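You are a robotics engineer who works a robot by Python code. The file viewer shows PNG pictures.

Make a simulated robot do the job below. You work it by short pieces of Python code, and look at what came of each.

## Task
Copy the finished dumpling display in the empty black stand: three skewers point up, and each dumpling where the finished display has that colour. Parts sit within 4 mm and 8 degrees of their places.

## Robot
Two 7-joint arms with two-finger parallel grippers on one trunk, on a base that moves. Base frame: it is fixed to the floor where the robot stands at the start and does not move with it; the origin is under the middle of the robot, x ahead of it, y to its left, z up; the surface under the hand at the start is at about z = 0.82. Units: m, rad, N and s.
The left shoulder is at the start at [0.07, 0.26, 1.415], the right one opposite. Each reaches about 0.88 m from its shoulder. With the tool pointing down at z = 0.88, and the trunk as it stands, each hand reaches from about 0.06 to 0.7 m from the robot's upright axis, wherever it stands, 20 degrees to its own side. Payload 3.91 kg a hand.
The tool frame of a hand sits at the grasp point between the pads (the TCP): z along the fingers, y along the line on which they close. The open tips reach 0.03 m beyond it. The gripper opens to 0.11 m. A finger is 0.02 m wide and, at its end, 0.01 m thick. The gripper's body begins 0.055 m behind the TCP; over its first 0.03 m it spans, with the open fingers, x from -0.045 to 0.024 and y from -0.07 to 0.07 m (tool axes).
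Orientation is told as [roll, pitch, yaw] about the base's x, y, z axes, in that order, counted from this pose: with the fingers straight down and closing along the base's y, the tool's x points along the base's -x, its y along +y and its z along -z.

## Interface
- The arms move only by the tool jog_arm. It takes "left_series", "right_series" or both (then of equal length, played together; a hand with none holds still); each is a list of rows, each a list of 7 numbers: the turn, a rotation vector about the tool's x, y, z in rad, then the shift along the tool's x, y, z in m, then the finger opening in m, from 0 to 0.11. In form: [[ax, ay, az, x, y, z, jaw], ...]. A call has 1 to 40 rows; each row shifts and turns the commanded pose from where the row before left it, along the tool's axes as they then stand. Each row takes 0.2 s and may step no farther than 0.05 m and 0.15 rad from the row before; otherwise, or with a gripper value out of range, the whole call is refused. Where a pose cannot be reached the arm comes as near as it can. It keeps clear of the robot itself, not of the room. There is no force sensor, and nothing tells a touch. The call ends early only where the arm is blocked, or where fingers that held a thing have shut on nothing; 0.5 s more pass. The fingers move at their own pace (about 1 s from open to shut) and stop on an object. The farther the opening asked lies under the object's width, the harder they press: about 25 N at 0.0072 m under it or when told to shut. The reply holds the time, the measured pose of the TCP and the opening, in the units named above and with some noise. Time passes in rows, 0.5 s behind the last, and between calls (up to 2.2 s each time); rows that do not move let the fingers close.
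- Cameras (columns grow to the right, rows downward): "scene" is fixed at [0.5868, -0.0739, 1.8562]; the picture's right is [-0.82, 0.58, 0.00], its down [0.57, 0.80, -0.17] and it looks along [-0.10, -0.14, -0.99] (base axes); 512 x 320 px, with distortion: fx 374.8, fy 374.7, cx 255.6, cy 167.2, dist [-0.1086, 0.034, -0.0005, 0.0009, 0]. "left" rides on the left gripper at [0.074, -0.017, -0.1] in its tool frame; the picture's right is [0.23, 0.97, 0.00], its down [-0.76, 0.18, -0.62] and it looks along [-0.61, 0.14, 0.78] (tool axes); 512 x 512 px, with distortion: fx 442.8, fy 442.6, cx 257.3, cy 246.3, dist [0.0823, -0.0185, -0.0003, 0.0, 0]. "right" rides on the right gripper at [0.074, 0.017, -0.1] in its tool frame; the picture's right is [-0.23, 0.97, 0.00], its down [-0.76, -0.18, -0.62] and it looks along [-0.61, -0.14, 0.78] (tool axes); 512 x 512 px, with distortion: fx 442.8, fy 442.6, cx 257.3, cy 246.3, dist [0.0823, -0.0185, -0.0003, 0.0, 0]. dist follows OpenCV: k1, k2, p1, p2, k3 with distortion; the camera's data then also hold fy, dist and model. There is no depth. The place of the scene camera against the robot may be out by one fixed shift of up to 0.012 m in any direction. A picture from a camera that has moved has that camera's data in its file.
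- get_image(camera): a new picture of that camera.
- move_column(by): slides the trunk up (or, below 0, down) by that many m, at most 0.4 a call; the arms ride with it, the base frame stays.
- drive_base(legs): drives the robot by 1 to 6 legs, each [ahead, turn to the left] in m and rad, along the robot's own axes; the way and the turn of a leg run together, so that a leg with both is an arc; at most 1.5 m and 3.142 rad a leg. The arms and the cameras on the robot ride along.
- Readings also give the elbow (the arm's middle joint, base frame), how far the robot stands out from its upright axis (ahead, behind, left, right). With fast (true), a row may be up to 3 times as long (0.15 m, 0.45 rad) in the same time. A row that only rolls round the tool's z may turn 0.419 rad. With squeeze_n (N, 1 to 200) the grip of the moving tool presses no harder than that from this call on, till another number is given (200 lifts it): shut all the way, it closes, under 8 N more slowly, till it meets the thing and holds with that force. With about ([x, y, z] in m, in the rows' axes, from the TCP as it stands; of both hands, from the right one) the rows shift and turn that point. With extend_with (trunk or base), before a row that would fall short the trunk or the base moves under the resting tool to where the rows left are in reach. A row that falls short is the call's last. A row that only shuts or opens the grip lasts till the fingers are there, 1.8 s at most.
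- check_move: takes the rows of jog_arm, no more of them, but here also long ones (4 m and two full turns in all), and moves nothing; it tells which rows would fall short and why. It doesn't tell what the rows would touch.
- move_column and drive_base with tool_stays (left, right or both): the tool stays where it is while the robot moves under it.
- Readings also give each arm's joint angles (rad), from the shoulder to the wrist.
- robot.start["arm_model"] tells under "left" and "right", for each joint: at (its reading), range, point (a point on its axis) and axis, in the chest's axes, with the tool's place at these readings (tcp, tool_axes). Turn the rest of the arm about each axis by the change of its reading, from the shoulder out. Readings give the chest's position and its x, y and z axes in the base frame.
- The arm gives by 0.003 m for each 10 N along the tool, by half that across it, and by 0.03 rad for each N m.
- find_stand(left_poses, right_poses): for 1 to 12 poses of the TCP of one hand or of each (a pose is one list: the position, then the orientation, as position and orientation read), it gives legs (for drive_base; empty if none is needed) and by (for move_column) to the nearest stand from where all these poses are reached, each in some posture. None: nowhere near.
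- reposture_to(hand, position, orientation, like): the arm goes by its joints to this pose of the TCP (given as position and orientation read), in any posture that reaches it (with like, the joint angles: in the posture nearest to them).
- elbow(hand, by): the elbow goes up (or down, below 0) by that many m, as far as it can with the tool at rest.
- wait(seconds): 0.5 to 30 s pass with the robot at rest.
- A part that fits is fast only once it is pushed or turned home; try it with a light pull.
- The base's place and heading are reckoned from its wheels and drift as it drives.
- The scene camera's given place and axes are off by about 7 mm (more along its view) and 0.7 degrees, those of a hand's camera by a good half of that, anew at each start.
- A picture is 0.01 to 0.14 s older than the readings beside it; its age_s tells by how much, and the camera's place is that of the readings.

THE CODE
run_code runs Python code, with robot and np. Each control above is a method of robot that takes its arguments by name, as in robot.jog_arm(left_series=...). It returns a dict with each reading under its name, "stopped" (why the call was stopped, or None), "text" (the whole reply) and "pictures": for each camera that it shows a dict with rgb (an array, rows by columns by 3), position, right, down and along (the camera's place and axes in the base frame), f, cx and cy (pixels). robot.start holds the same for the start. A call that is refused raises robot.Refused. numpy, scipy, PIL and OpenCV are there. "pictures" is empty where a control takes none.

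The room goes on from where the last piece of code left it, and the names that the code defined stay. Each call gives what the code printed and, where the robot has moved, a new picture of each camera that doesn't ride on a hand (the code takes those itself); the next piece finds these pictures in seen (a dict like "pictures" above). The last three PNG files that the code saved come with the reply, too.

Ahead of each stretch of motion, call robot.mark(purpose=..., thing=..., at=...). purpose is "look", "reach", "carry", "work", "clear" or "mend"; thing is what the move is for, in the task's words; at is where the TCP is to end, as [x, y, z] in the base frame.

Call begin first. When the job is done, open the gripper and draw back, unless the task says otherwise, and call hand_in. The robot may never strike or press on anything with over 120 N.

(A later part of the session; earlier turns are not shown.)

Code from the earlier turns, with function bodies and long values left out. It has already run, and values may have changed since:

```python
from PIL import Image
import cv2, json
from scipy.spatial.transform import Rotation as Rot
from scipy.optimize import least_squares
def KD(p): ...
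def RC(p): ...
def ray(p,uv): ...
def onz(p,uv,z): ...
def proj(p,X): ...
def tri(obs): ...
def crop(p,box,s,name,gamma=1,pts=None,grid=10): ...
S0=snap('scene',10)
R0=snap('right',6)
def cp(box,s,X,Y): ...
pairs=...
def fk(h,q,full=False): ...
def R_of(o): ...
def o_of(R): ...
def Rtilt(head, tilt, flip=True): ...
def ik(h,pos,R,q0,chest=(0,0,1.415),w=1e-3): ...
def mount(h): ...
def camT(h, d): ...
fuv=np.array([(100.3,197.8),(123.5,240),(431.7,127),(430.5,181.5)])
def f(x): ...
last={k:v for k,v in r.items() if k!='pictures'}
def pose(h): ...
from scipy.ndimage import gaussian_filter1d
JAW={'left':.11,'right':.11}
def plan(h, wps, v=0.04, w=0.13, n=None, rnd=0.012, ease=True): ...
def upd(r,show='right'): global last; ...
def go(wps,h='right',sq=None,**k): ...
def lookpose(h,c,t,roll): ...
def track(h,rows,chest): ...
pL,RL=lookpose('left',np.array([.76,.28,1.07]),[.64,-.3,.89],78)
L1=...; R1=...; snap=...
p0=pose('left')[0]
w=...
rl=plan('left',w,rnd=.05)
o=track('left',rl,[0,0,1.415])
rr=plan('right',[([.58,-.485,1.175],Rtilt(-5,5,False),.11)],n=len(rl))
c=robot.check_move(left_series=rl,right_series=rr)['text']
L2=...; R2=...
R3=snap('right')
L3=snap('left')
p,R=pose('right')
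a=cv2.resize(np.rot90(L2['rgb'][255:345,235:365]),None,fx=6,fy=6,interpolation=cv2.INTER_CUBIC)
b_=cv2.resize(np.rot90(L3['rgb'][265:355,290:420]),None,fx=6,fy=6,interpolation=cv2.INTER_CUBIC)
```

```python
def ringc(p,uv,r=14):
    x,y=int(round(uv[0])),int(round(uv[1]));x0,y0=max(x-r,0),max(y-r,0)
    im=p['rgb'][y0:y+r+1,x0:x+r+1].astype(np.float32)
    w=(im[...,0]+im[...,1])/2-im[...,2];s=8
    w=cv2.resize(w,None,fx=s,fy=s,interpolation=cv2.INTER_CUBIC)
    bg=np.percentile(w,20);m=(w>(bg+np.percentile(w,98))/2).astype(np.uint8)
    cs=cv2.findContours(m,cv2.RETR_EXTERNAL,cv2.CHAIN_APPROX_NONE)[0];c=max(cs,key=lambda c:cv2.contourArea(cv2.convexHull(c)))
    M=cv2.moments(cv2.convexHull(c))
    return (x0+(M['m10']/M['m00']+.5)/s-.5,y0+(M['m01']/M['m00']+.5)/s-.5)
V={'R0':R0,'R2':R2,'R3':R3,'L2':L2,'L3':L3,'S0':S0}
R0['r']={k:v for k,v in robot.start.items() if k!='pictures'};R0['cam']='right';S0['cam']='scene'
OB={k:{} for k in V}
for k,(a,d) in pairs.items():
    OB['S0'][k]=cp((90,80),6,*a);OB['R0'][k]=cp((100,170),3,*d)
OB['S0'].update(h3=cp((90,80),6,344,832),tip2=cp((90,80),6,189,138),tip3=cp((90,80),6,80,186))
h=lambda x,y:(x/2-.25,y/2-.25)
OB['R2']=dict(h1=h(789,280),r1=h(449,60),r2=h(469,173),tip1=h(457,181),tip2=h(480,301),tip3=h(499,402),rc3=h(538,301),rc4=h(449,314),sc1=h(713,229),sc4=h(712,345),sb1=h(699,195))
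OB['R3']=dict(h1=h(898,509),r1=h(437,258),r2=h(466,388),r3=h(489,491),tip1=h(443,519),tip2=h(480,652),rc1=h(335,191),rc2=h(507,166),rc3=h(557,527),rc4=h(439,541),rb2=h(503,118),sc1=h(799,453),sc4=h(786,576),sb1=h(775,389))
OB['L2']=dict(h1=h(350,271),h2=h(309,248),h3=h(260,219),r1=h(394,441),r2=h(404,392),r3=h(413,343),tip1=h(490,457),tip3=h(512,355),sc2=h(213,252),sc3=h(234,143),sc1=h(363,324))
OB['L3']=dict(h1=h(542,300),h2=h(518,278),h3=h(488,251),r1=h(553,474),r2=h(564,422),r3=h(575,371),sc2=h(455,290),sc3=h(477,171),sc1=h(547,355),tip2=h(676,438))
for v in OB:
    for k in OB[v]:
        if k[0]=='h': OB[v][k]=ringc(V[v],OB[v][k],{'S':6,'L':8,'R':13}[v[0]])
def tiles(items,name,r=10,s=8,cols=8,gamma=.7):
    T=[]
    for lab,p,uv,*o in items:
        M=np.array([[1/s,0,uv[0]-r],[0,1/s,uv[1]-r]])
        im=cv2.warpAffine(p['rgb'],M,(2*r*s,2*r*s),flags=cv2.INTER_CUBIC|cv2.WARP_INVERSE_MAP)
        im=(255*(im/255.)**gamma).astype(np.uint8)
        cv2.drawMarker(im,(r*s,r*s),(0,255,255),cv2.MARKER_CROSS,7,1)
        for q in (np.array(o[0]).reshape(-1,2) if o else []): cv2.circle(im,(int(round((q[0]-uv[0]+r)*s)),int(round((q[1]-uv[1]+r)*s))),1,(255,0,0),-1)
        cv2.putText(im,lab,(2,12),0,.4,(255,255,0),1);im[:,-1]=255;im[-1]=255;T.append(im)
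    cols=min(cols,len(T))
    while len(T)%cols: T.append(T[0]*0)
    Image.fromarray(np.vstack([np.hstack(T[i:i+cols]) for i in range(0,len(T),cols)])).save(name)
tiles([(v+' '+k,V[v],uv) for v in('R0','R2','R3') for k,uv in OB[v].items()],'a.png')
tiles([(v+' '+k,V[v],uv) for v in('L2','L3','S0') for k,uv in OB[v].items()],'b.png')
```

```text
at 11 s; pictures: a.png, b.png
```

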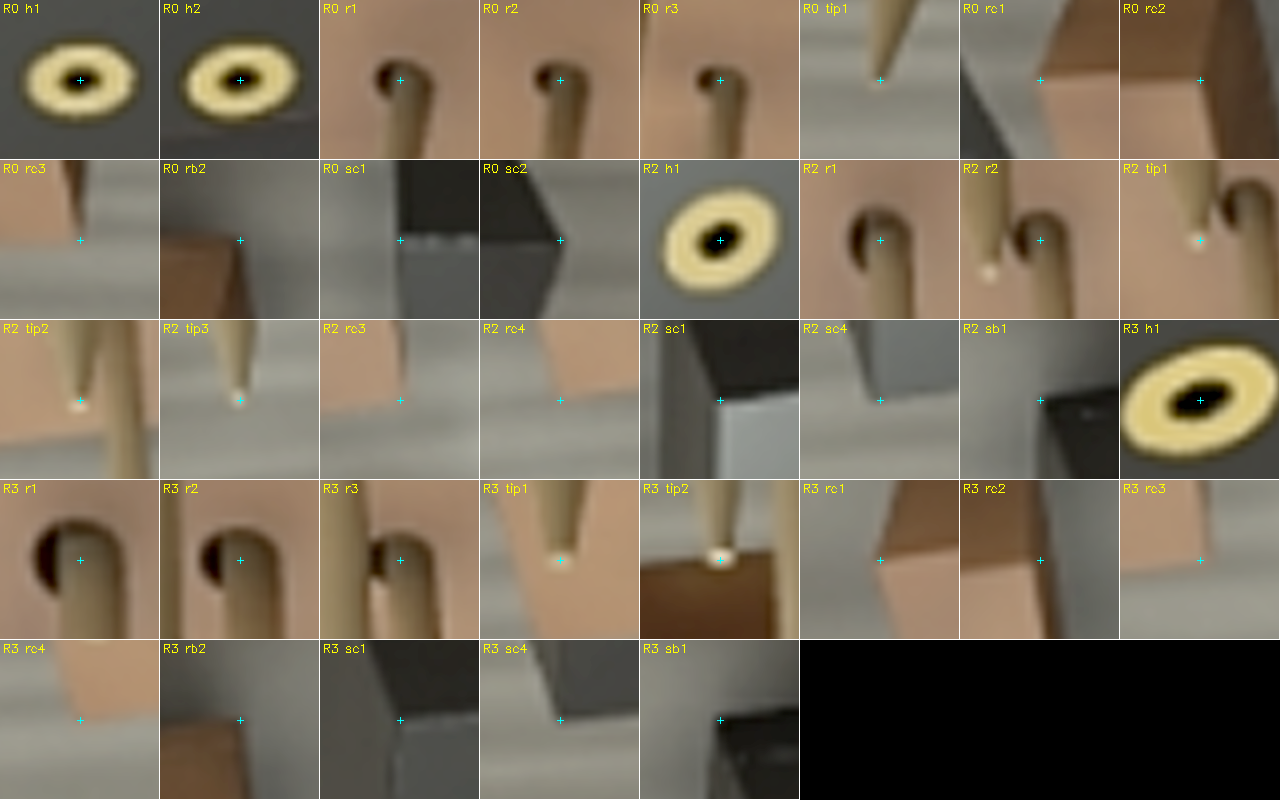

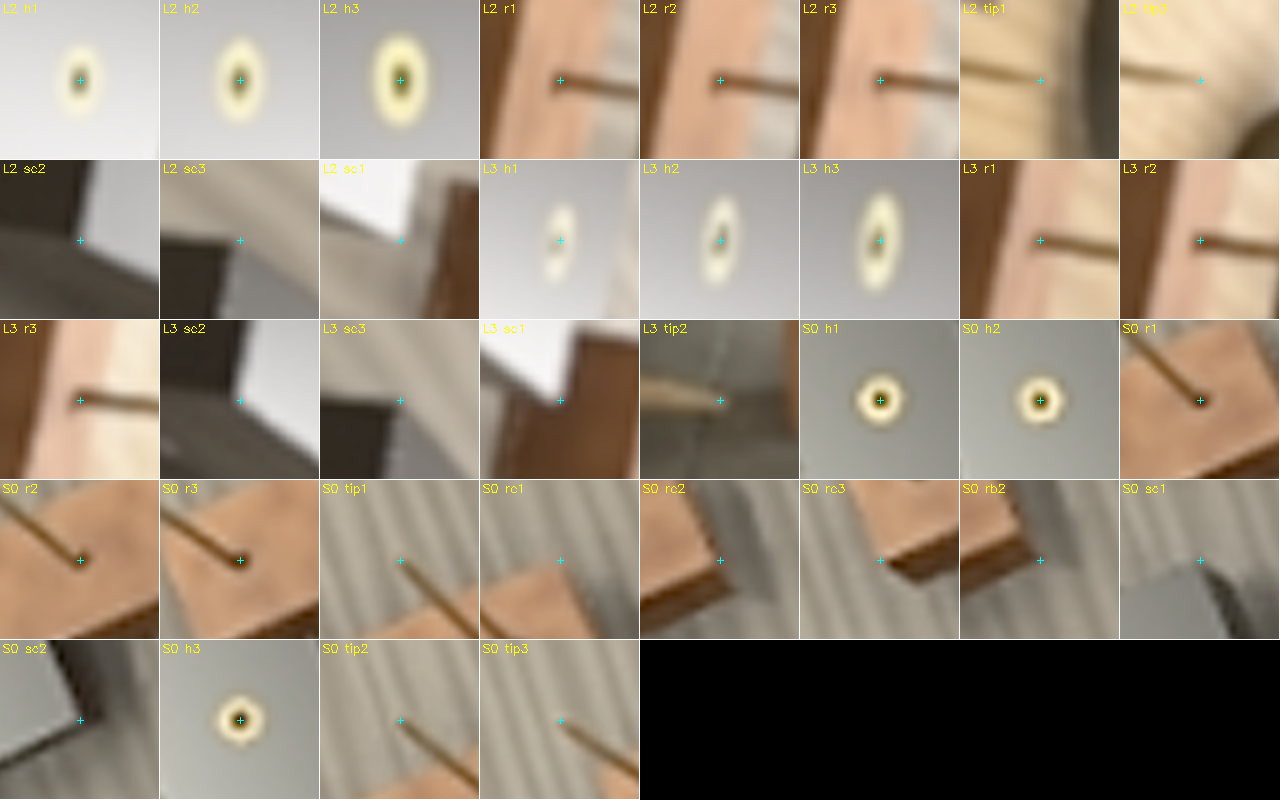

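```python
def adj(v,k,dx,dy): OB[v][k]=(OB[v][k][0]+dx/8,OB[v][k][1]+dy/8)
for a in [('R0','r1',3,0),('R0','r2',1,0),('R0','r3',2,0),('R0','tip1',0,-3),('R0','rc1',-1,-2),('R0','rc3',2,-1),('R0','rb2',-2,-3),('R0','sc1',-2,0),('R0','sc2',3,0),
 ('R2','r1',-1,1),('R2','r2',1,0),('R2','tip1',-2,0),('R2','tip2',-1,5),('R2','tip3',-1,-2),('R2','rc3',5,0),('R2','sc4',-4,2),('R2','sb1',0,-2),
 ('R3','r1',-2,-1),('R3','r3',-3,0),('R3','tip2',0,-3),('R3','rc1',-3,0),('R3','rc2',-6,1),('R3','rc3',9,3),('R3','rc4',-2,0),('R3','rb2',2,0),('R3','sc1',-3,0),('R3','sc4',-2,0),('R3','sb1',-3,0),
 ('L2','sc3',-6,0),('L2','sc1',5,3),('L3','sc2',-3,0),('L3','sc1',-2,6),('L3','sc3',-2,0)]: adj(*a)
NOM={'right':np.array([.074,.017,-.1]),'left':np.array([.074,-.017,-.1])}
rv=lambda v:Rot.from_rotvec(v).as_matrix()
MR={h_:Rot.from_matrix([R_of(p['r'][h_+'_orientation']).T@RC(p) for p in ps]).mean().as_matrix() for h_,ps in(('right',[R0,R1,R2,R3]),('left',[L1,L2,L3]))}
def toolmeas(p):
    h=p['cam'];R=RC(p)@MR[h].T
    return (np.array(p['r'][h+'_position'])+p['position']-R@NOM[h])/2,R
def mk(p,t,R):
    q=dict(p);q.update(position=t,right=R[:,0],down=R[:,1],along=R[:,2]);return q
def fproj(p,t,R,X):
    c=(np.atleast_2d(X)-t)@R;x=c[:,0]/c[:,2];y=c[:,1]/c[:,2];r2=x*x+y*y;k1,k2,p1,p2,_=p['dist'];g=1+k1*r2+k2*r2*r2
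    return np.c_[p['f']*(x*g+2*p1*x*y+p2*(r2+2*x*x))+p['cx'],p['fy']*(y*g+p1*(r2+2*y*y)+2*p2*x*y)+p['cy']]
LM={};EST={};MT={}
def BA(verbose=True):
    keys=sorted({k for v in OB for k in OB[v] if sum(k in OB[u] for u in OB)>=2});vs=list(OB)
    X0=np.array([LM[k] if k in LM else tri([(V[v],OB[v][k]) for v in OB if k in OB[v]])[0] for k in keys])
    tm={v:(toolmeas(V[v]) if V[v]['cam']!='scene' else (V[v]['position'],RC(V[v]))) for v in vs}
    n0=15+6*len(vs)
    def cams(x):
        M={'right':(NOM['right']+x[3:6],MR['right']@rv(x[:3])),'left':(NOM['left']+x[9:12],MR['left']@rv(x[6:9])),'scene':(np.zeros(3),np.eye(3))};C={}
        for i,v in enumerate(vs):
            d=x[15+6*i:21+6*i];t=tm[v][0]+d[3:];R=rv(d[:3])@tm[v][1];m=M[V[v]['cam']];C[v]=(t+R@m[0],R@m[1],t,R)
        return M,C
    def f(x,rep=False):
        M,C=cams(x);X=dict(zip(keys,x[n0:].reshape(-1,3)));o=[]
        for i,v in enumerate(vs):
            ks=[k for k in OB[v] if k in X];d=x[15+6*i:21+6*i]
            e=fproj(V[v],*C[v][:2],np.array([X[k] for k in ks]))-np.array([OB[v][k] for k in ks])
            sg=np.array([.15 if k[0]=='h' else (.35 if v[0]=='R' else .5) for k in ks])
            o+=[(e/sg[:,None]).ravel(),d[:3]/(.01 if v[0]=='S' else .0007),d[3:]/(.008 if v[0]=='S' else .0007)]
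            if rep: print(v,'d',d*1000,'rms',np.sqrt((e**2).mean()).round(2),'worst',ks[np.abs(e).max(1).argmax()],np.abs(e).max().round(2))
        w,z,y=x[12:15]
        o+=[(fproj(R0,*M['right'],[[w,-y,z],[-w,-y,z],[w,y,z],[-w,y,z]])-fuv).ravel()/.7,x[:3]/.005,x[3:6]/.003,x[6:9]/.005,x[9:12]/.003,[(w-.01)/.002,(z-.03)/.0007,(y-.055)/.0005]]
        for g in(['h1','h2','h3'],['sc1','sc2','sc3','sc4'],['r1','r2','r3','rc1','rc2','rc3','rc4'],['rb2','sb1']):
            z=np.array([X[k][2] for k in g]);o.append((z-z.mean())/.0002)
        o.append((X['h1']+X['h3']-2*X['h2'])/.0001)
        return np.concatenate(o)
    s=least_squares(f,np.r_[np.zeros(12),.01,.03,.055,np.zeros(6*len(vs)),X0.ravel()],loss='soft_l1',f_scale=2,x_scale=1e-3)
    M,C=cams(s.x);MT.update(M);EST.update(C);LM.update(zip(keys,s.x[n0:].reshape(-1,3)))
    if verbose:
        f(s.x,True);print('mounts',s.x[:15]*1000)
        sd=np.sqrt(np.diag(np.linalg.inv(s.jac.T@s.jac)))*1000;print(sd[:12])
        for i,k in enumerate(keys): print(k,LM[k],sd[n0+3*i:n0+3*i+3].round(1))
BA()
for i in '123': print(LM['tip'+i]-LM['r'+i])
print(np.linalg.norm(LM['h1']-LM['h2']),np.linalg.norm(LM['r1']-LM['r3']),np.linalg.norm(LM['sc1']-LM['sc2']),np.linalg.norm(LM['sc1']-LM['sc4']))
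```

```text
R0 d [-0.1365  0.3062  0.1087  0.0821  0.1062 -0.187 ] rms 0.16 worst sc1 0.4
R2 d [ 0.1058 -0.0749 -0.1404  0.1113 -0.11    0.1011] rms 0.13 worst sc1 0.35
R3 d [ 0.0077 -0.422   0.0319 -0.1683 -0.018   0.1417] rms 0.12 worst tip1 0.26
L2 d [-0.0037  0.0918 -0.0064 -0.0258 -0.0293  0.1579] rms 0.29 worst tip1 0.71
L3 d [ 0.1062 -0.0546  0.0013 -0.0056  0.0659 -0.1573] rms 0.26 worst sc1 0.91
S0 d [ 6.5847  6.6745  0.2967  0.7267 -1.9447 -8.426 ] rms 0.23 worst rc2 0.61
mounts [-9.2874  0.4124  1.1065  4.835  -0.5959  0.5916 -0.2976 -5.7137 -2.7904 -0.2438 -0.2415 -0.8198  9.6361 29.9076 54.9227]
[2.8747 2.7659 1.6293 0.7408 0.4993 1.2054 2.4809 1.9882 3.1709 2.0971 2.0669 2.1374]
h1 [ 0.7744 -0.3892  0.8592] [1.4 0.9 1.6]
h2 [ 0.7855 -0.3255  0.8593] [1.4 1.  1.6]
h3 [ 0.7966 -0.2617  0.8594] [1.4 1.1 1.6]
r1 [ 0.6201 -0.519   0.8542] [1.1 0.8 1.7]
r2 [ 0.6693 -0.5276  0.8542] [1.2 0.9 1.7]
r3 [ 0.7183 -0.5364  0.8542] [1.4 1.  1.7]
rb2 [ 0.5998 -0.4902  0.8209] [1.2 0.8 2. ]
rc1 [ 0.5915 -0.5388  0.8542] [1.1 0.8 1.7]
rc2 [ 0.5999 -0.4901  0.8542] [1.1 0.7 1.7]
rc3 [ 0.7469 -0.5161  0.8542] [1.5 1.  1.7]
rc4 [ 0.7385 -0.5647  0.8541] [1.5 1.1 1.7]
sb1 [ 0.733  -0.4224  0.8209] [1.6 1.  2. ]
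sc1 [ 0.7328 -0.4223  0.8591] [1.3 0.9 1.6]
sc2 [ 0.7686 -0.2171  0.8588] [1.4 1.2 1.6]
sc3 [ 0.8374 -0.2279  0.8589] [1.6 1.5 1.6]
sc4 [ 0.8014 -0.434   0.8589] [1.6 1.  1.6]
tip1 [ 0.626  -0.5151  0.9609] [1.1 0.7 1.5]
tip2 [ 0.6746 -0.5236  0.9616] [1.2 0.7 1.5]
tip3 [ 0.724  -0.5324  0.9614] [1.4 0.9 1.7]
[0.0059 0.0039 0.1067]
[0.0053 0.004  0.1074]
[0.0057 0.004  0.1072]
0.06471411266197188 0.09975744638068187 0.20835390753610405 0.06964126332218003
at 11 s; pictures: none, as the robot has not moved
```

```python
CUR={'right':[EST['R3'][2].copy(),EST['R3'][3].copy()],'left':[EST['L3'][2].copy(),EST['L3'][3].copy()]}
print(CUR['right'][0])
def pose(h): return CUR[h][0].copy(),CUR[h][1].copy()
def go(wps,h='right',sq=None,pre=[],post=[],**k):
    j0=JAW[h]
    if pre: JAW[h]=pre[-1]
    rows=[[0.]*6+[j] for j in pre]+(plan(h,wps,**k) if wps else [])+[[0.]*6+[j] for j in post];kw={h+'_series':rows}
    JAW[h]=j0
    c=robot.check_move(**kw)['text']
    if not c.startswith('every'): raise RuntimeError(c)
    if sq: kw['squeeze_n']=sq
    r=robot.jog_arm(**kw);JAW[h]=rows[-1][6];upd(r,h)
    if r['stopped']:
        CUR[h]=[np.array(r[h+'_position']),R_of(r[h+'_orientation'])];raise RuntimeError('stopped')
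    if wps: CUR[h]=[np.array(wps[-1][0],float),wps[-1][1].copy()]
    print('   rows',len(rows),'meas-cmd mm',((r[h+'_position']-CUR[h][0])*1000).round(1),'mrad',(Rot.from_matrix(R_of(r[h+'_orientation'])@CUR[h][1].T).as_rotvec()*1000).round(1))
    return r
Z=np.array([0,0,1.]);unit=lambda v:np.array(v)/np.linalg.norm(v)
def align(a,b):
    c=np.cross(a,b);return rv(unit(c)*np.arctan2(np.linalg.norm(c),a@b)) if np.linalg.norm(c)>1e-9 else np.eye(3)
def cal(p,obs=None,sp=.0007,show=True):
    t,R=toolmeas(p);m=MT[p['cam']]
    if obs:
        X=np.array([LM[k] for k in obs]);U=np.array([obs[k] for k in obs])
        def f(d):
            R2=rv(d[:3])@R;return np.r_[(fproj(p,t+d[3:]+R2@m[0],R2@m[1],X)-U).ravel()/.4,d[:3]/.0007,d[3:]/sp]
        s=least_squares(f,np.zeros(6),x_scale=1e-3);t=t+s.x[3:];R=rv(s.x[:3])@R
        if show: print('loc',(s.x*1000).round(2),'res',(s.fun[:-6]*.4).round(1))
    q=mk(p,t+R@m[0],R@m[1]);q['t']=t;q['R']=R;return q
RS=Rtilt(-10,25,False)
def skgrasp(i):
    b=LM['r%d'%i]+[.0007,.0006,0];a=unit(LM['tip%d'%i]-b);R=align(Z,a)@RS
    return b+a*.052-R[:,2]*.01,R,a,b
g,Rg,a,b0=skgrasp(1);print(g,a)
robot.mark(purpose='reach',thing='skewer',at=g.tolist())
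go([(g-Rg[:,2]*.06,Rg,.035),(g,Rg,.024)],v=.025,w=.08)
R4=cal(snap('right'));L4=snap('left');print(R4['t']-g)
crop(R4,(0,0,512,400),2,'a.png',grid=50,pts=proj(R4,[b0+a*s for s in(0,.02,.04,.052,.07,.09)]+[LM[k] for k in('r2','r3','rc3','rc4','sc1','sb1','sc4','h1')]))
crop(L4,(230,150,450,340),5,'b.png',grid=20)
```

```text
[ 0.5809 -0.4827  1.0073]
[ 0.6196 -0.5158  0.9153] [0.0487 0.0308 0.9983]
right t 13.5 [0.6206, -0.5162, 0.9133] [-0.046, -0.39, -0.162] jaw 0.0254 q [1.676, 0.935, -2.103, 1.377, -0.85, -0.122, 2.201] elb [0.316, -0.5503, 1.2549] chest 1.2438
   rows 9 meas-cmd mm [ 1.  -0.4 -2. ] mrad [-3.1  3.9 -5.9]
[ 0.001  -0.0001 -0.001 ]
at 14 s; pictures: scene, a.png, b.png
```

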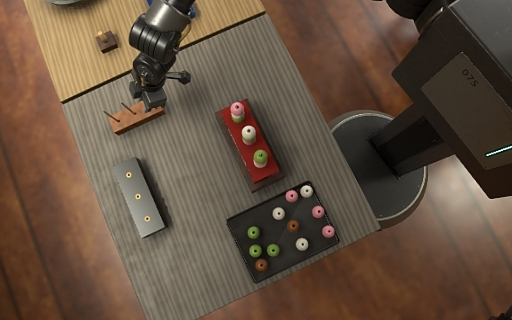

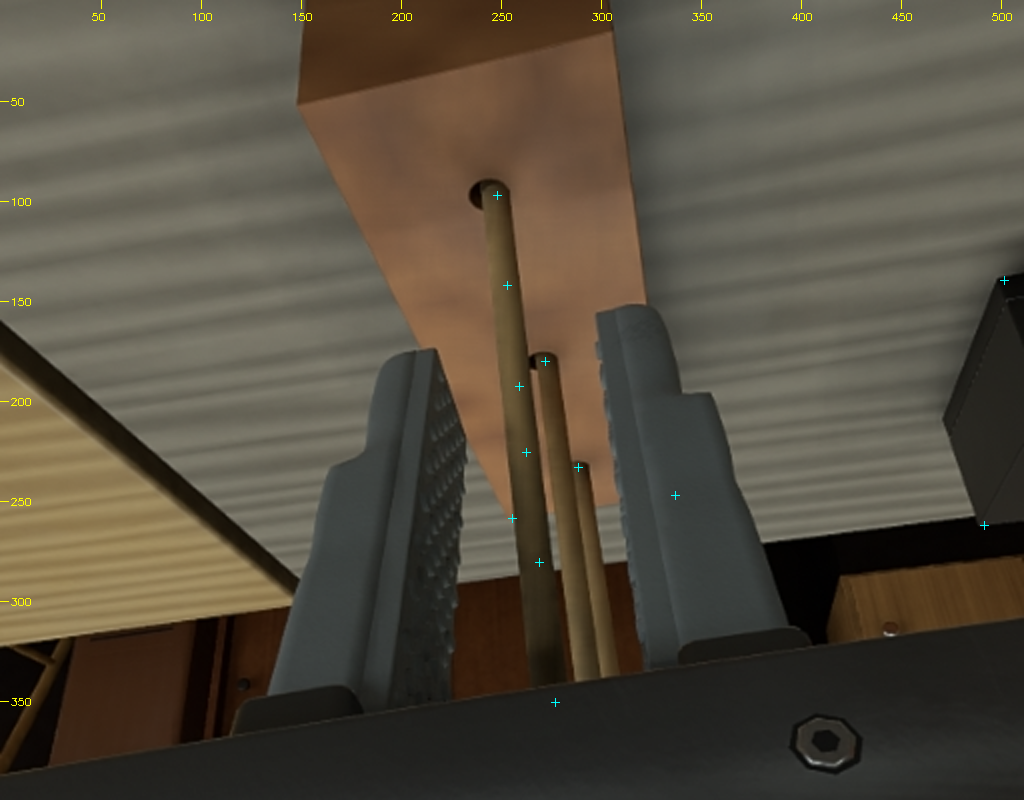

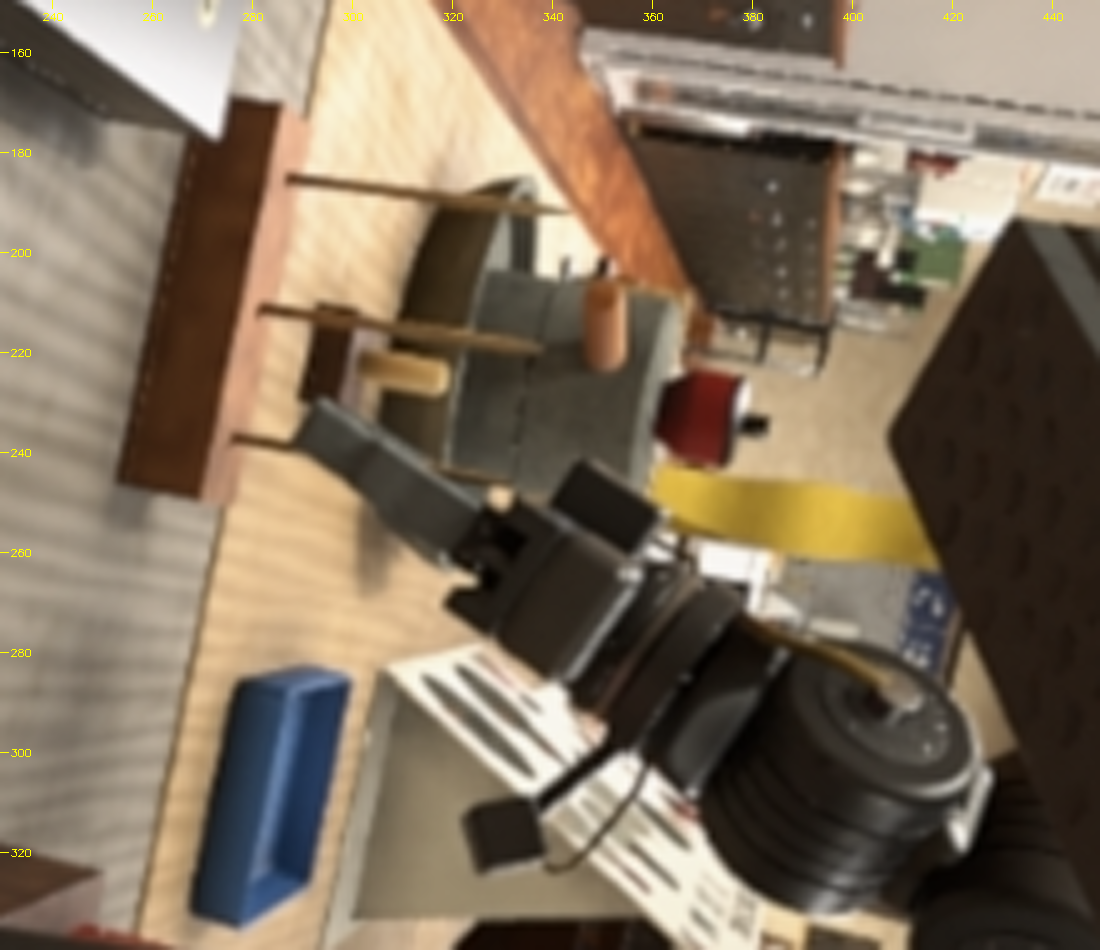

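```python
robot.mark(purpose='reach',thing='skewer',at=g.tolist())
go([],post=[0.0],sq=25)
R5=cal(snap('right'));L5=snap('left');print(R5['t']-g)
crop(R5,(120,0,400,360),3,'a.png',grid=20,gamma=.7,pts=proj(R5,[b0+a*s for s in(0,.02,.04,.052,.07,.09)]+[LM[k] for k in('r1','r2','r3','rc1','rc2','rc4')]))
```

```text
right t 14.3 [0.6206, -0.5164, 0.9132] [-0.046, -0.39, -0.162] jaw 0.004 q [1.676, 0.935, -2.103, 1.375, -0.85, -0.122, 2.199] elb [0.316, -0.5503, 1.2549] chest 1.2439
   rows 1 meas-cmd mm [ 1.  -0.6 -2.1] mrad [-3.1  3.9 -5.9]
[ 0.0011 -0.0002 -0.0011]
at 14 s; pictures: scene, a.png
```

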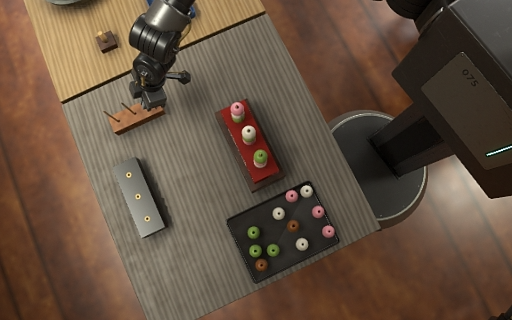

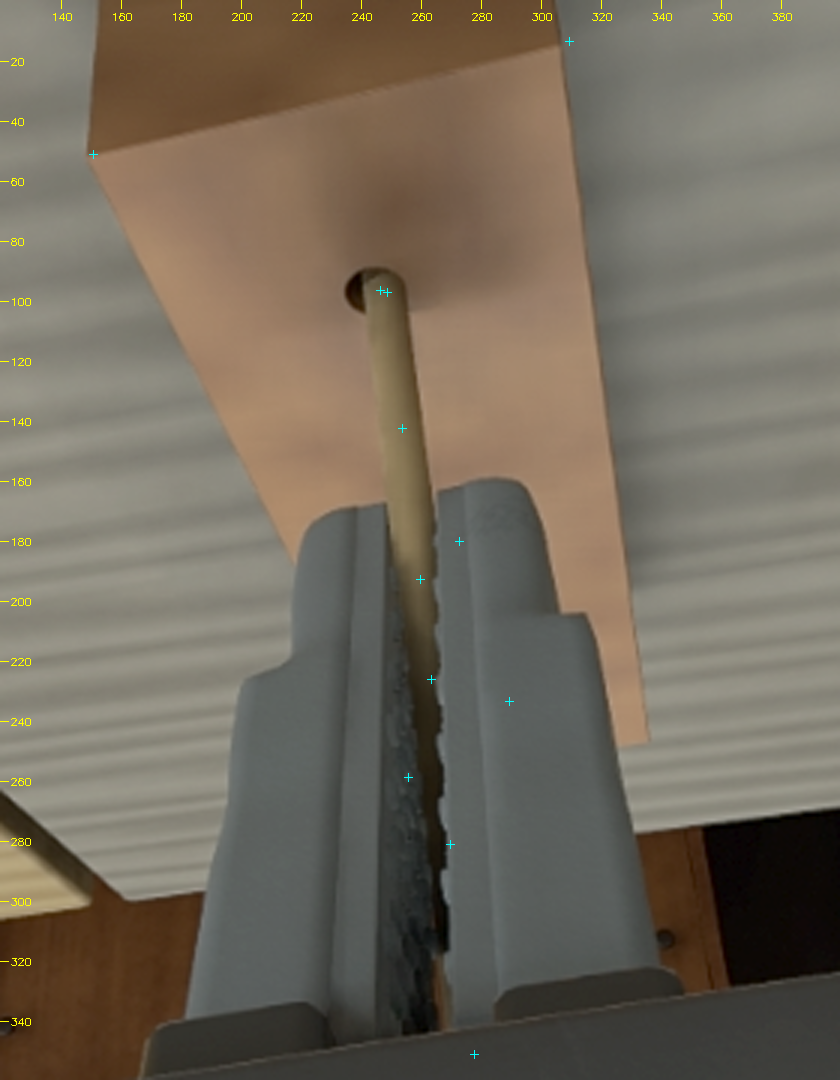

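```python
def raw(q): return q['raw']
_cal=cal
def cal(p,obs=None,**k):
    p=p.get('raw',p);q=_cal(p,obs,**k);q['raw']=p;return q
R5raw=snap('right')
o5=dict(rc1=(148.5,51.5),rc2=(306,14.3),r1=(244.5,96.3),rc3=(336.2,246.3),sc4=h(982,526),sc1=h(1003,281))
tiles([(k,R5raw,uv,proj(cal(R5raw),LM[k])) for k,uv in o5.items()],'c.png',r=12)
R5=cal(R5raw,{k:o5[k] for k in('rc1','rc2','r1','rc3')})
sk_b=R5['R'].T@(b0-R5['t']);sk_a=R5['R'].T@a;print(sk_b,sk_a)
Rp=align(RS@sk_a,Z)@RS
ph=LM['h1']+Z*(.033+.006)-Rp@sk_b
robot.mark(purpose='carry',thing='skewer',at=ph.tolist())
up=g+a*.05
go([(up,Rg,0),(up+[.005,.03,.02],Rg,0),(ph+[-.03,-.01,.025],Rp,0),(ph,Rp,0)],v=.022,rnd=.006)
R6=cal(snap('right'));L6=cal(snap('left',12));print(R6['t']-ph)
pts=[R6['t']+R6['R']@(sk_b+sk_a*s) for s in(-.03,-.02,0,.02,.09,.107)]+[LM[k] for k in('h1','h2','sc1','sc4')]
crop(R6,(100,0,440,200),4,'a.png',grid=20,gamma=.8,pts=proj(R6,pts))
crop(L6,(230,110,360,190),9,'b.png',pts=proj(L6,pts))
```

```text
loc [ 0.03 -0.19 -0.14 -0.3   0.95  0.66] res [ 0.2 -0.   0.3 -0.2 -0.5  0.1 -0.   0.3]
[ 0.0223 -0.0006  0.0565] [-0.4209 -0.0031 -0.9071]
right t 17.8 [0.7707, -0.389, 0.9579] [-0.006, -0.439, -0.174] jaw 0.004 q [1.609, 0.405, -2.032, 0.696, -0.922, 0.119, 2.173] elb [0.4297, -0.3838, 1.2449] chest 1.246
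   rows 15 meas-cmd mm [-0.4 -1.2 -1. ] mrad [-3.1 -4.1 -2. ]
[ 0.0004 -0.0012 -0.0005]
at 18 s; pictures: scene, c.png, a.png, b.png
```

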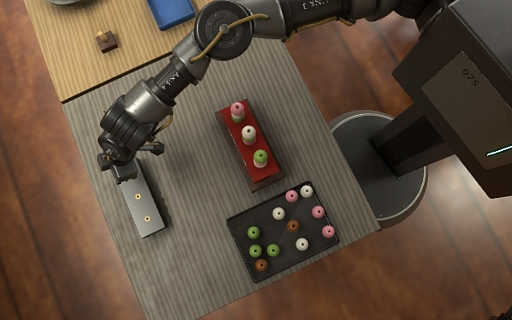

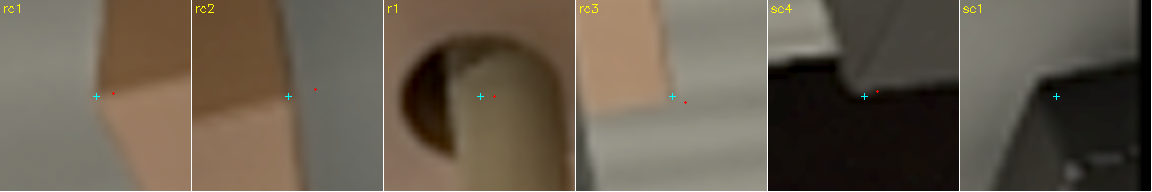

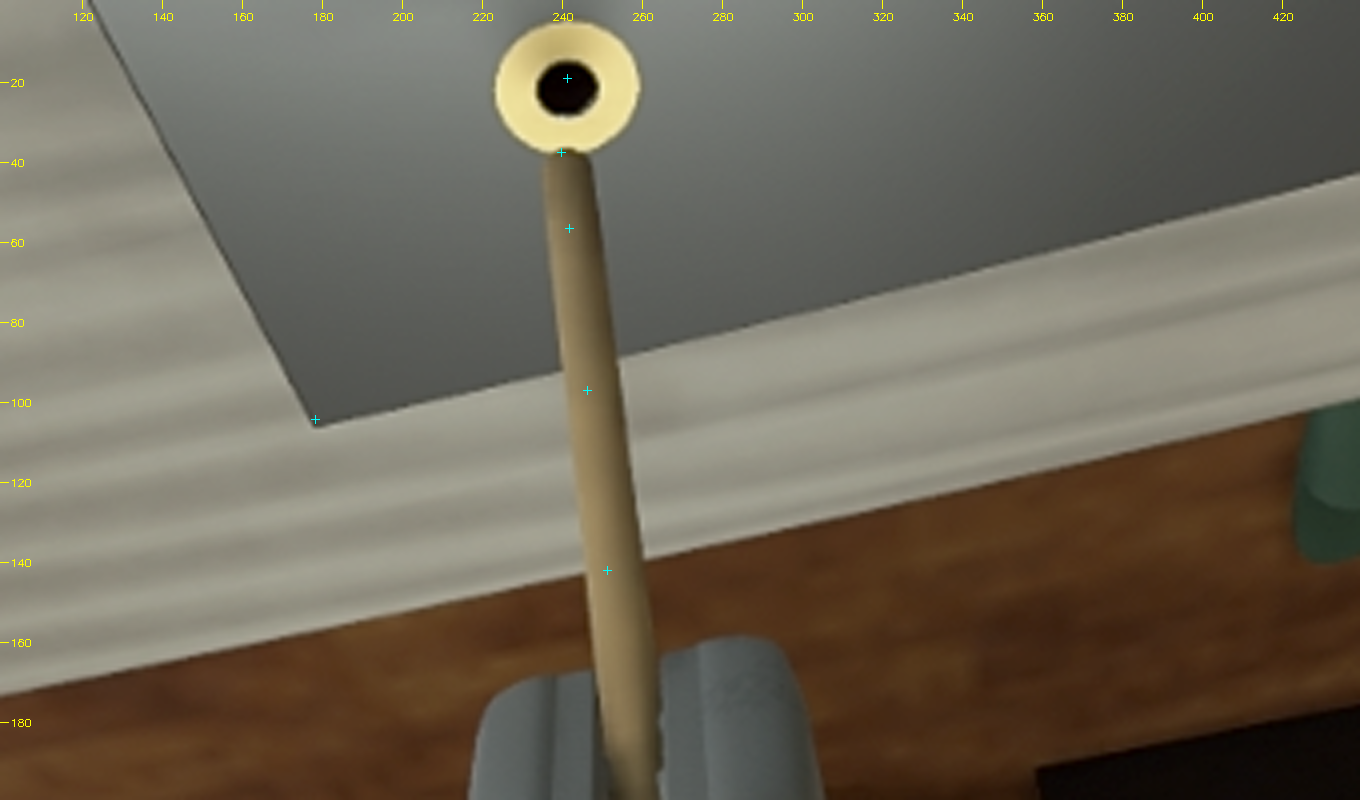

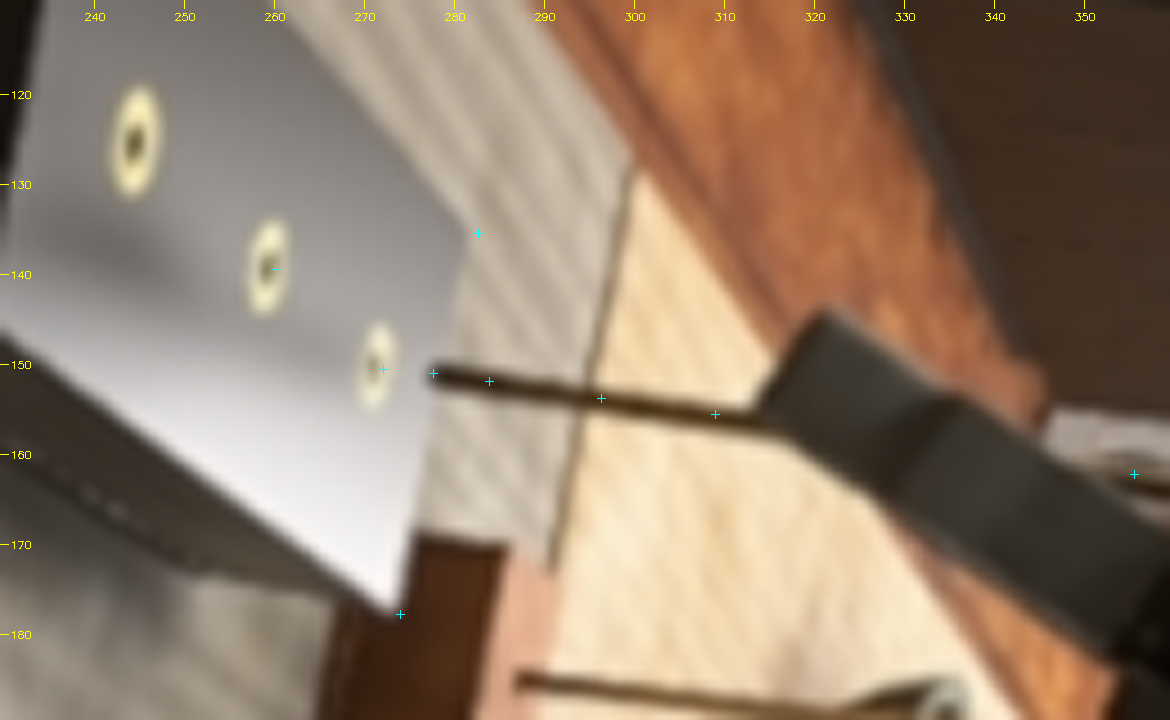

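```python
from scipy.ndimage import map_coordinates
def skplane(p,A,B,n=14,rad=.0025):
    X=np.linspace(A,B,n);U=proj(p,X);d=unit(U[-1]-U[0]);nn=np.array([-d[1],d[0]]);C=[];W=[]
    im=p['rgb'].astype(float)
    for x,u in zip(X,U):
        r=rad*p['f']/((x-p['position'])@p['along']);m=max(.9*r,2.2)
        s=np.arange(-r-m-1,r+m+1,.05);q=u+s[:,None]*nn
        x0,y0=np.maximum(q.min(0).astype(int)-6,0);x1,y1=q.max(0).astype(int)+7
        pr=np.array([map_coordinates(im[y0:y1,x0:x1,c],[q[:,1]-y0,q[:,0]-x0],order=3,mode='nearest') for c in range(3)])
        gr=np.linalg.norm(gaussian_filter1d(pr,8,axis=1,order=1),axis=0)
        best=None
        lo=np.abs(s+r)<m;k=int(2*r/.05)
        sc=gr[:-k]*gr[k:];i=np.argmax(np.where(lo[:-k],sc,0));w=22
        i1=max(i-w,0)+np.argmax(gr[max(i-w,0):i+w]);i2=i+k-w+np.argmax(gr[i+k-w:i+k+w])
        C.append(u+nn*(s[i1]+s[i2])/2);W.append((s[i2]-s[i1])/r*rad)
    D=ray(p,np.array(C));nv=np.linalg.svd(D)[2][-1]
    e=D@nv*443;ok=np.abs(e)<max(2*e.std(),.1);nv=np.linalg.svd(D[ok])[2][-1]
    return nv,np.array(C),np.median(W),(D[ok]@nv*443).std()
def calL(p,ks=('h1','h2','h3')):
    q=cal(p);return cal(p,{k:ringc(q,proj(q,LM[k]),8) for k in ks},sp=.005,show=False)
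def skmeasure(Rq,Lq,hk,ksL,s0=-.024):
    uv=ringc(Rq,proj(Rq,LM[hk]),28)
    # ellipse-centre bias
    th=np.linspace(0,2*np.pi,60,endpoint=False);c=proj(Rq,LM[hk]+.0075*np.c_[np.cos(th),np.sin(th),0*th]).astype(np.float32);M=cv2.moments(c)
    uv=np.array(uv)-(np.array([M['m10'],M['m01']])/M['m00']-proj(Rq,LM[hk]))
    Rq=cal(Rq,{hk:uv},sp=.005);Lq=calL(Lq,ksL)
    P_=lambda s:Rq['t']+Rq['R']@(sk_b+sk_a*s)
    n1,C1,w1,e1=skplane(Rq,P_(s0),P_(.025));n2,C2,w2,e2=skplane(Lq,P_(s0),P_(.018))
    ax=unit(np.cross(n1,n2));ax*=np.sign(ax[2])
    X=np.linalg.solve(np.array([n1,n2,Z]),[n1@Rq['position'],n2@Lq['position'],LM[hk][2]])
    am=Rq['R']@sk_a;Xm=P_(0)+am*(LM[hk][2]-P_(0)[2])/am[2]
    print('width',w1,w2,'fit',e1,e2,'axis',ax,'model axis',am,'offset mm',(X-LM[hk])*1000,'model offset',(Xm-LM[hk])*1000,'end height',P_(-.028)[2]-LM[hk][2])
    u=proj(Lq,LM[hk]).astype(int)
    crop(Rq,(160,0,340,180),4,'a.png',grid=20,gamma=.8,pts=np.r_[C1,[uv]])
    crop(Lq,(u[0]-15,u[1]-20,u[0]+65,u[1]+25),12,'b.png',pts=np.r_[C2,[proj(Lq,LM[hk]),proj(Lq,P_(-.028))]])
    return X-LM[hk],ax,Rq,Lq
off,ax,R6,L6=skmeasure(R6,L6,'h1',('h1','h2','h3'))
```

```text
loc [ 0.    0.    0.   -0.74  0.42 -0.64] res [ 0. -0.]
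width 0.004989892919171559 0.004005492194437025 fit 0.06969331925286117 0.032861265251687206 axis [-0.009   0.0144  0.9999] model axis [-0.0015  0.0052  1.    ] offset mm [-0.0223 -1.0358  0.    ] model offset [-0.1749 -1.2779  0.    ] end height 0.009851210397915033
at 18 s; pictures: a.png, b.png
```

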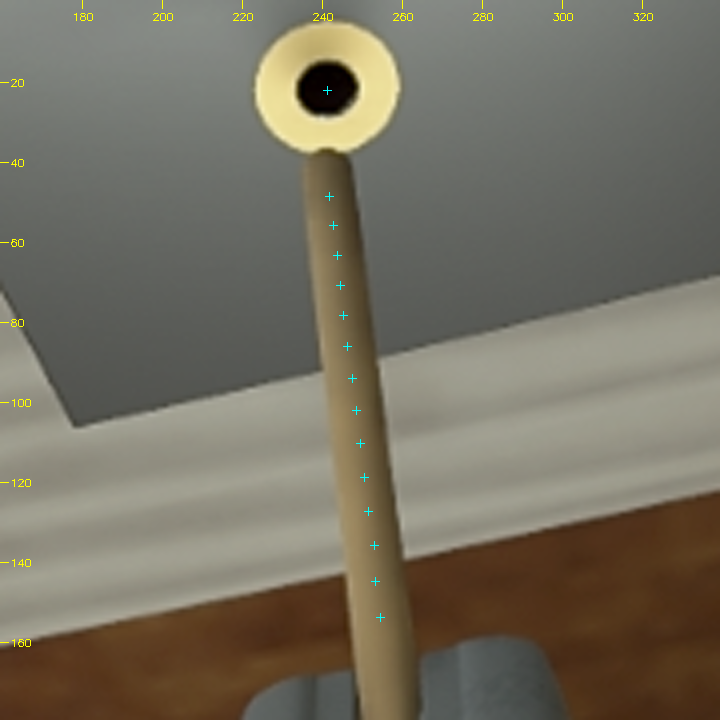

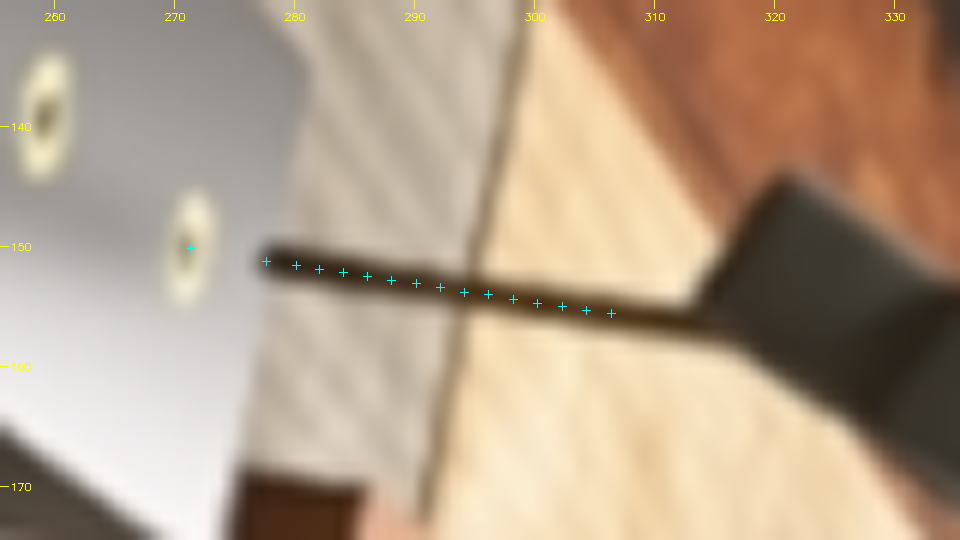

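```python
def skcorr(off,ax,Rq,hk,dz,wt=.7):
    am=Rq['R']@sk_a;dR=align(unit(wt*ax+(1-wt)*am),Z) if wt else np.eye(3)
    E=LM[hk]+off+ax*max((Rq['t']+Rq['R']@(sk_b-sk_a*.028))[2]-LM[hk][2],0)
    p,R=pose('right');l=E-Rq['t']
    return p+l-dR@l+np.r_[(LM[hk]-E)[:2],dz],dR@R
p1,Rp=skcorr(off,ax,R6,'h1',-.006)
robot.mark(purpose='carry',thing='skewer',at=p1.tolist())
go([(p1,Rp,0)],n=2)
off,ax,R7,L7=skmeasure(cal(snap('right')),cal(snap('left',12)),'h1',('h2','h3'),s0=-.02)
```

```text
right t 18.8 [0.7711, -0.389, 0.952] [0.003, -0.433, -0.181] jaw 0.004 q [1.593, 0.4, -2.028, 0.675, -0.911, 0.133, 2.166] elb [0.4304, -0.3831, 1.2399] chest 1.246
   rows 2 meas-cmd mm [-0.7 -1.1 -0.9] mrad [-5.7 -6.3 -5.2]
loc [ 0.    0.    0.   -0.69  0.85 -0.73] res [ 0. -0.]
width 0.005039209910012355 0.004002671033661642 fit 0.08705415363374486 0.030375396812650814 axis [-0.0076  0.0062  1.    ] model axis [ 0.0029 -0.0047  1.    ] offset mm [0.4764 0.8864 0.    ] model offset [-0.1551  0.7651  0.    ] end height 0.003422006336441963
at 19 s; pictures: scene, a.png, b.png
```

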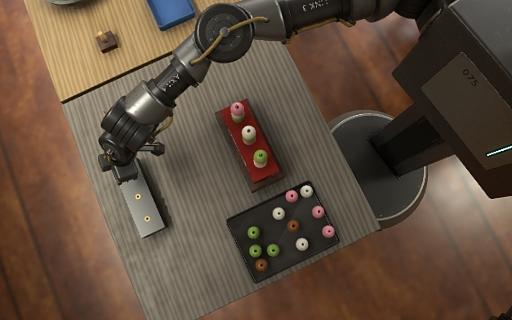

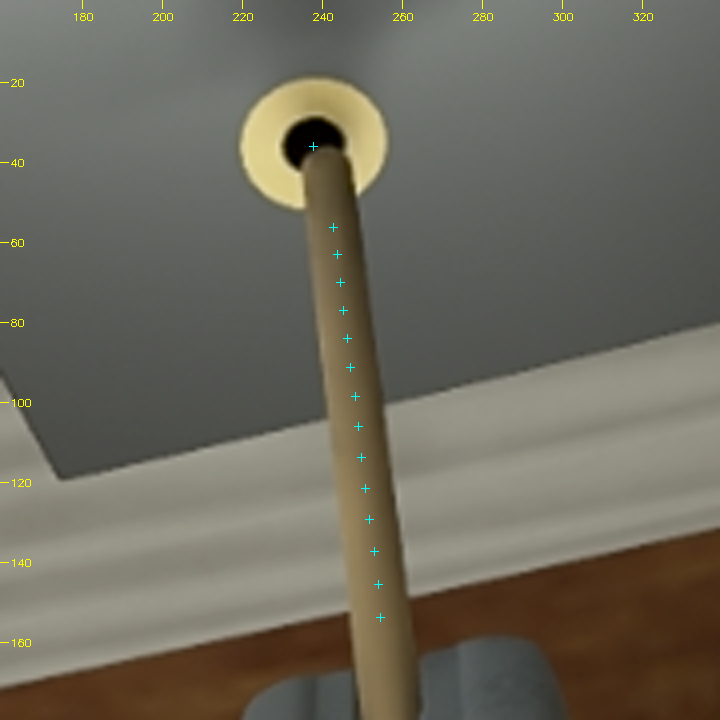

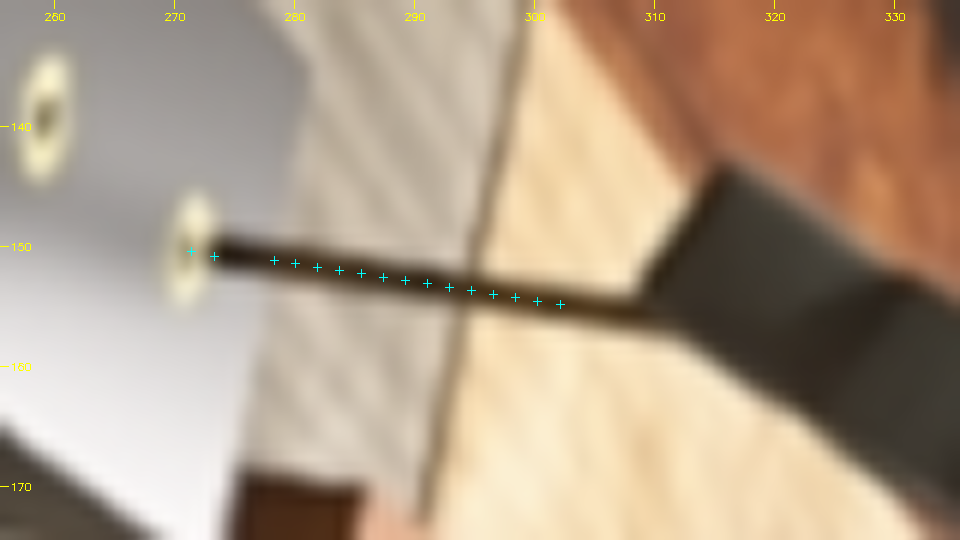

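```python
p1=pose('right')[0]+[-.0003,-.0008,-.0012]
robot.mark(purpose='carry',thing='skewer',at=p1.tolist())
go([(p1,Rp,0)],n=1)
off,ax,R7,L7=skmeasure(cal(snap('right')),cal(snap('left',12)),'h1',('h2','h3'),s0=-.02)
```

```text
right t 19.2 [0.7717, -0.3903, 0.9507] [0.006, -0.424, -0.182] jaw 0.004 q [1.59, 0.393, -2.032, 0.654, -0.915, 0.152, 2.157] elb [0.4273, -0.377, 1.2401] chest 1.246
   rows 1 meas-cmd mm [ 0.2 -1.6 -1. ] mrad [-1.4  2.1 -5. ]
loc [ 0.    0.    0.   -1.13  1.19 -1.14] res [ 0. -0.]
width 0.005039209910012359 0.003836419176378908 fit 0.11974838148861004 0.035838977870454015 axis [0.0003 0.0008 1.    ] model axis [ 0.0084 -0.01    0.9999] offset mm [-0.4429  0.2365  0.    ] model offset [-1.0687  0.1131  0.    ] end height 0.0023137268800645927
at 19 s; pictures: scene, a.png, b.png
```

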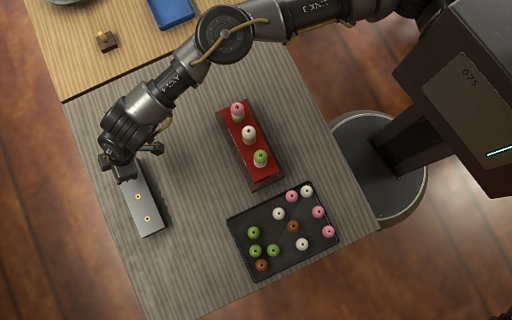

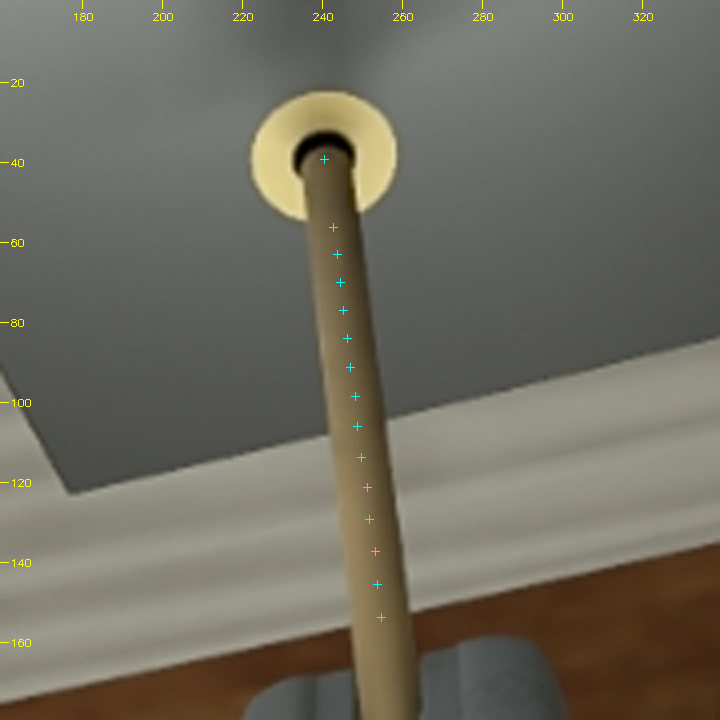

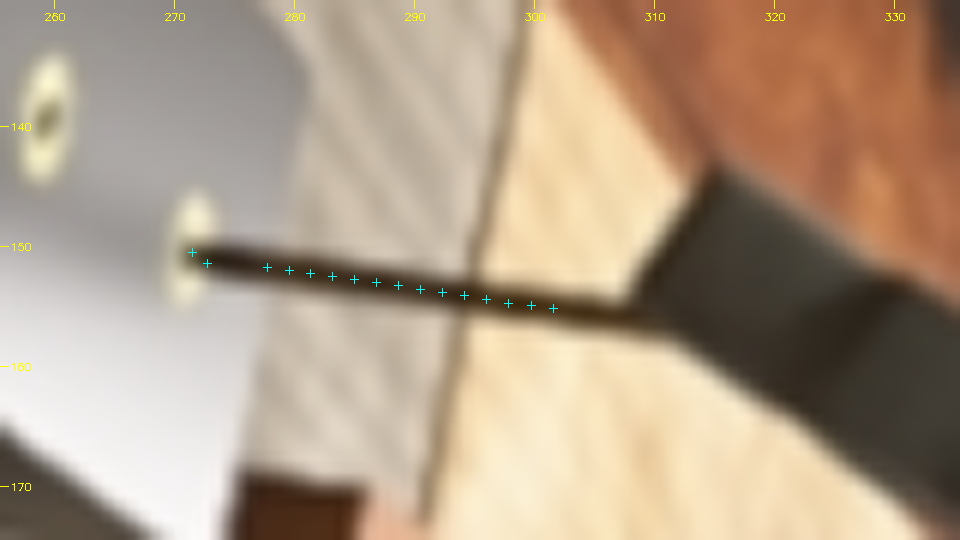

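```python
p1=pose('right')[0]+[.0003,-.0001,-.014]
robot.mark(purpose='carry',thing='skewer',at=p1.tolist())
go([(p1,Rp,0)],n=5)
def skview(hk,ksL,Lprev):
    Rq=cal(snap('right'));Lq=calL(snap('left',10),ksL)
    Rq=cal(Rq,{hk:ringc(Rq,proj(Rq,LM[hk]),28)},sp=.002)
    P_=lambda s:Rq['t']+Rq['R']@(sk_b+sk_a*s)
    print('end',(P_(-.028)-LM[hk])*1000)
    u=proj(Lq,LM[hk]).astype(int)
    crop(Rq,(130,0,370,200),4,'a.png',grid=20,gamma=.8,pts=proj(Rq,[LM['sc4'],LM['sc3']]))
    crop(Lq,(u[0]-15,u[1]-15,u[0]+100,u[1]+30),11,'b.png',pts=proj(Lq,[P_(.107)]))
    crop(Lprev,(u[0]-15,u[1]-15,u[0]+100,u[1]+30),11,'c.png')
    return Rq,Lq
R8,L8=skview('h1',('h2','h3'),L7)
```

```text
right t 20.7 [0.772, -0.3899, 0.937] [0.006, -0.426, -0.182] jaw 0.004 q [1.56, 0.384, -2.032, 0.628, -0.895, 0.154, 2.15] elb [0.433, -0.3733, 1.2268] chest 1.246
   rows 5 meas-cmd mm [ 0.2 -1.1 -0.7] mrad [-1.8  0.1 -5. ]
loc [-0.    0.01 -0.   -1.27 -0.09 -1.02] res [-0. -0.]
end [ -0.528   -0.3799 -11.4233]
at 21 s; pictures: scene, a.png, b.png, c.png
```

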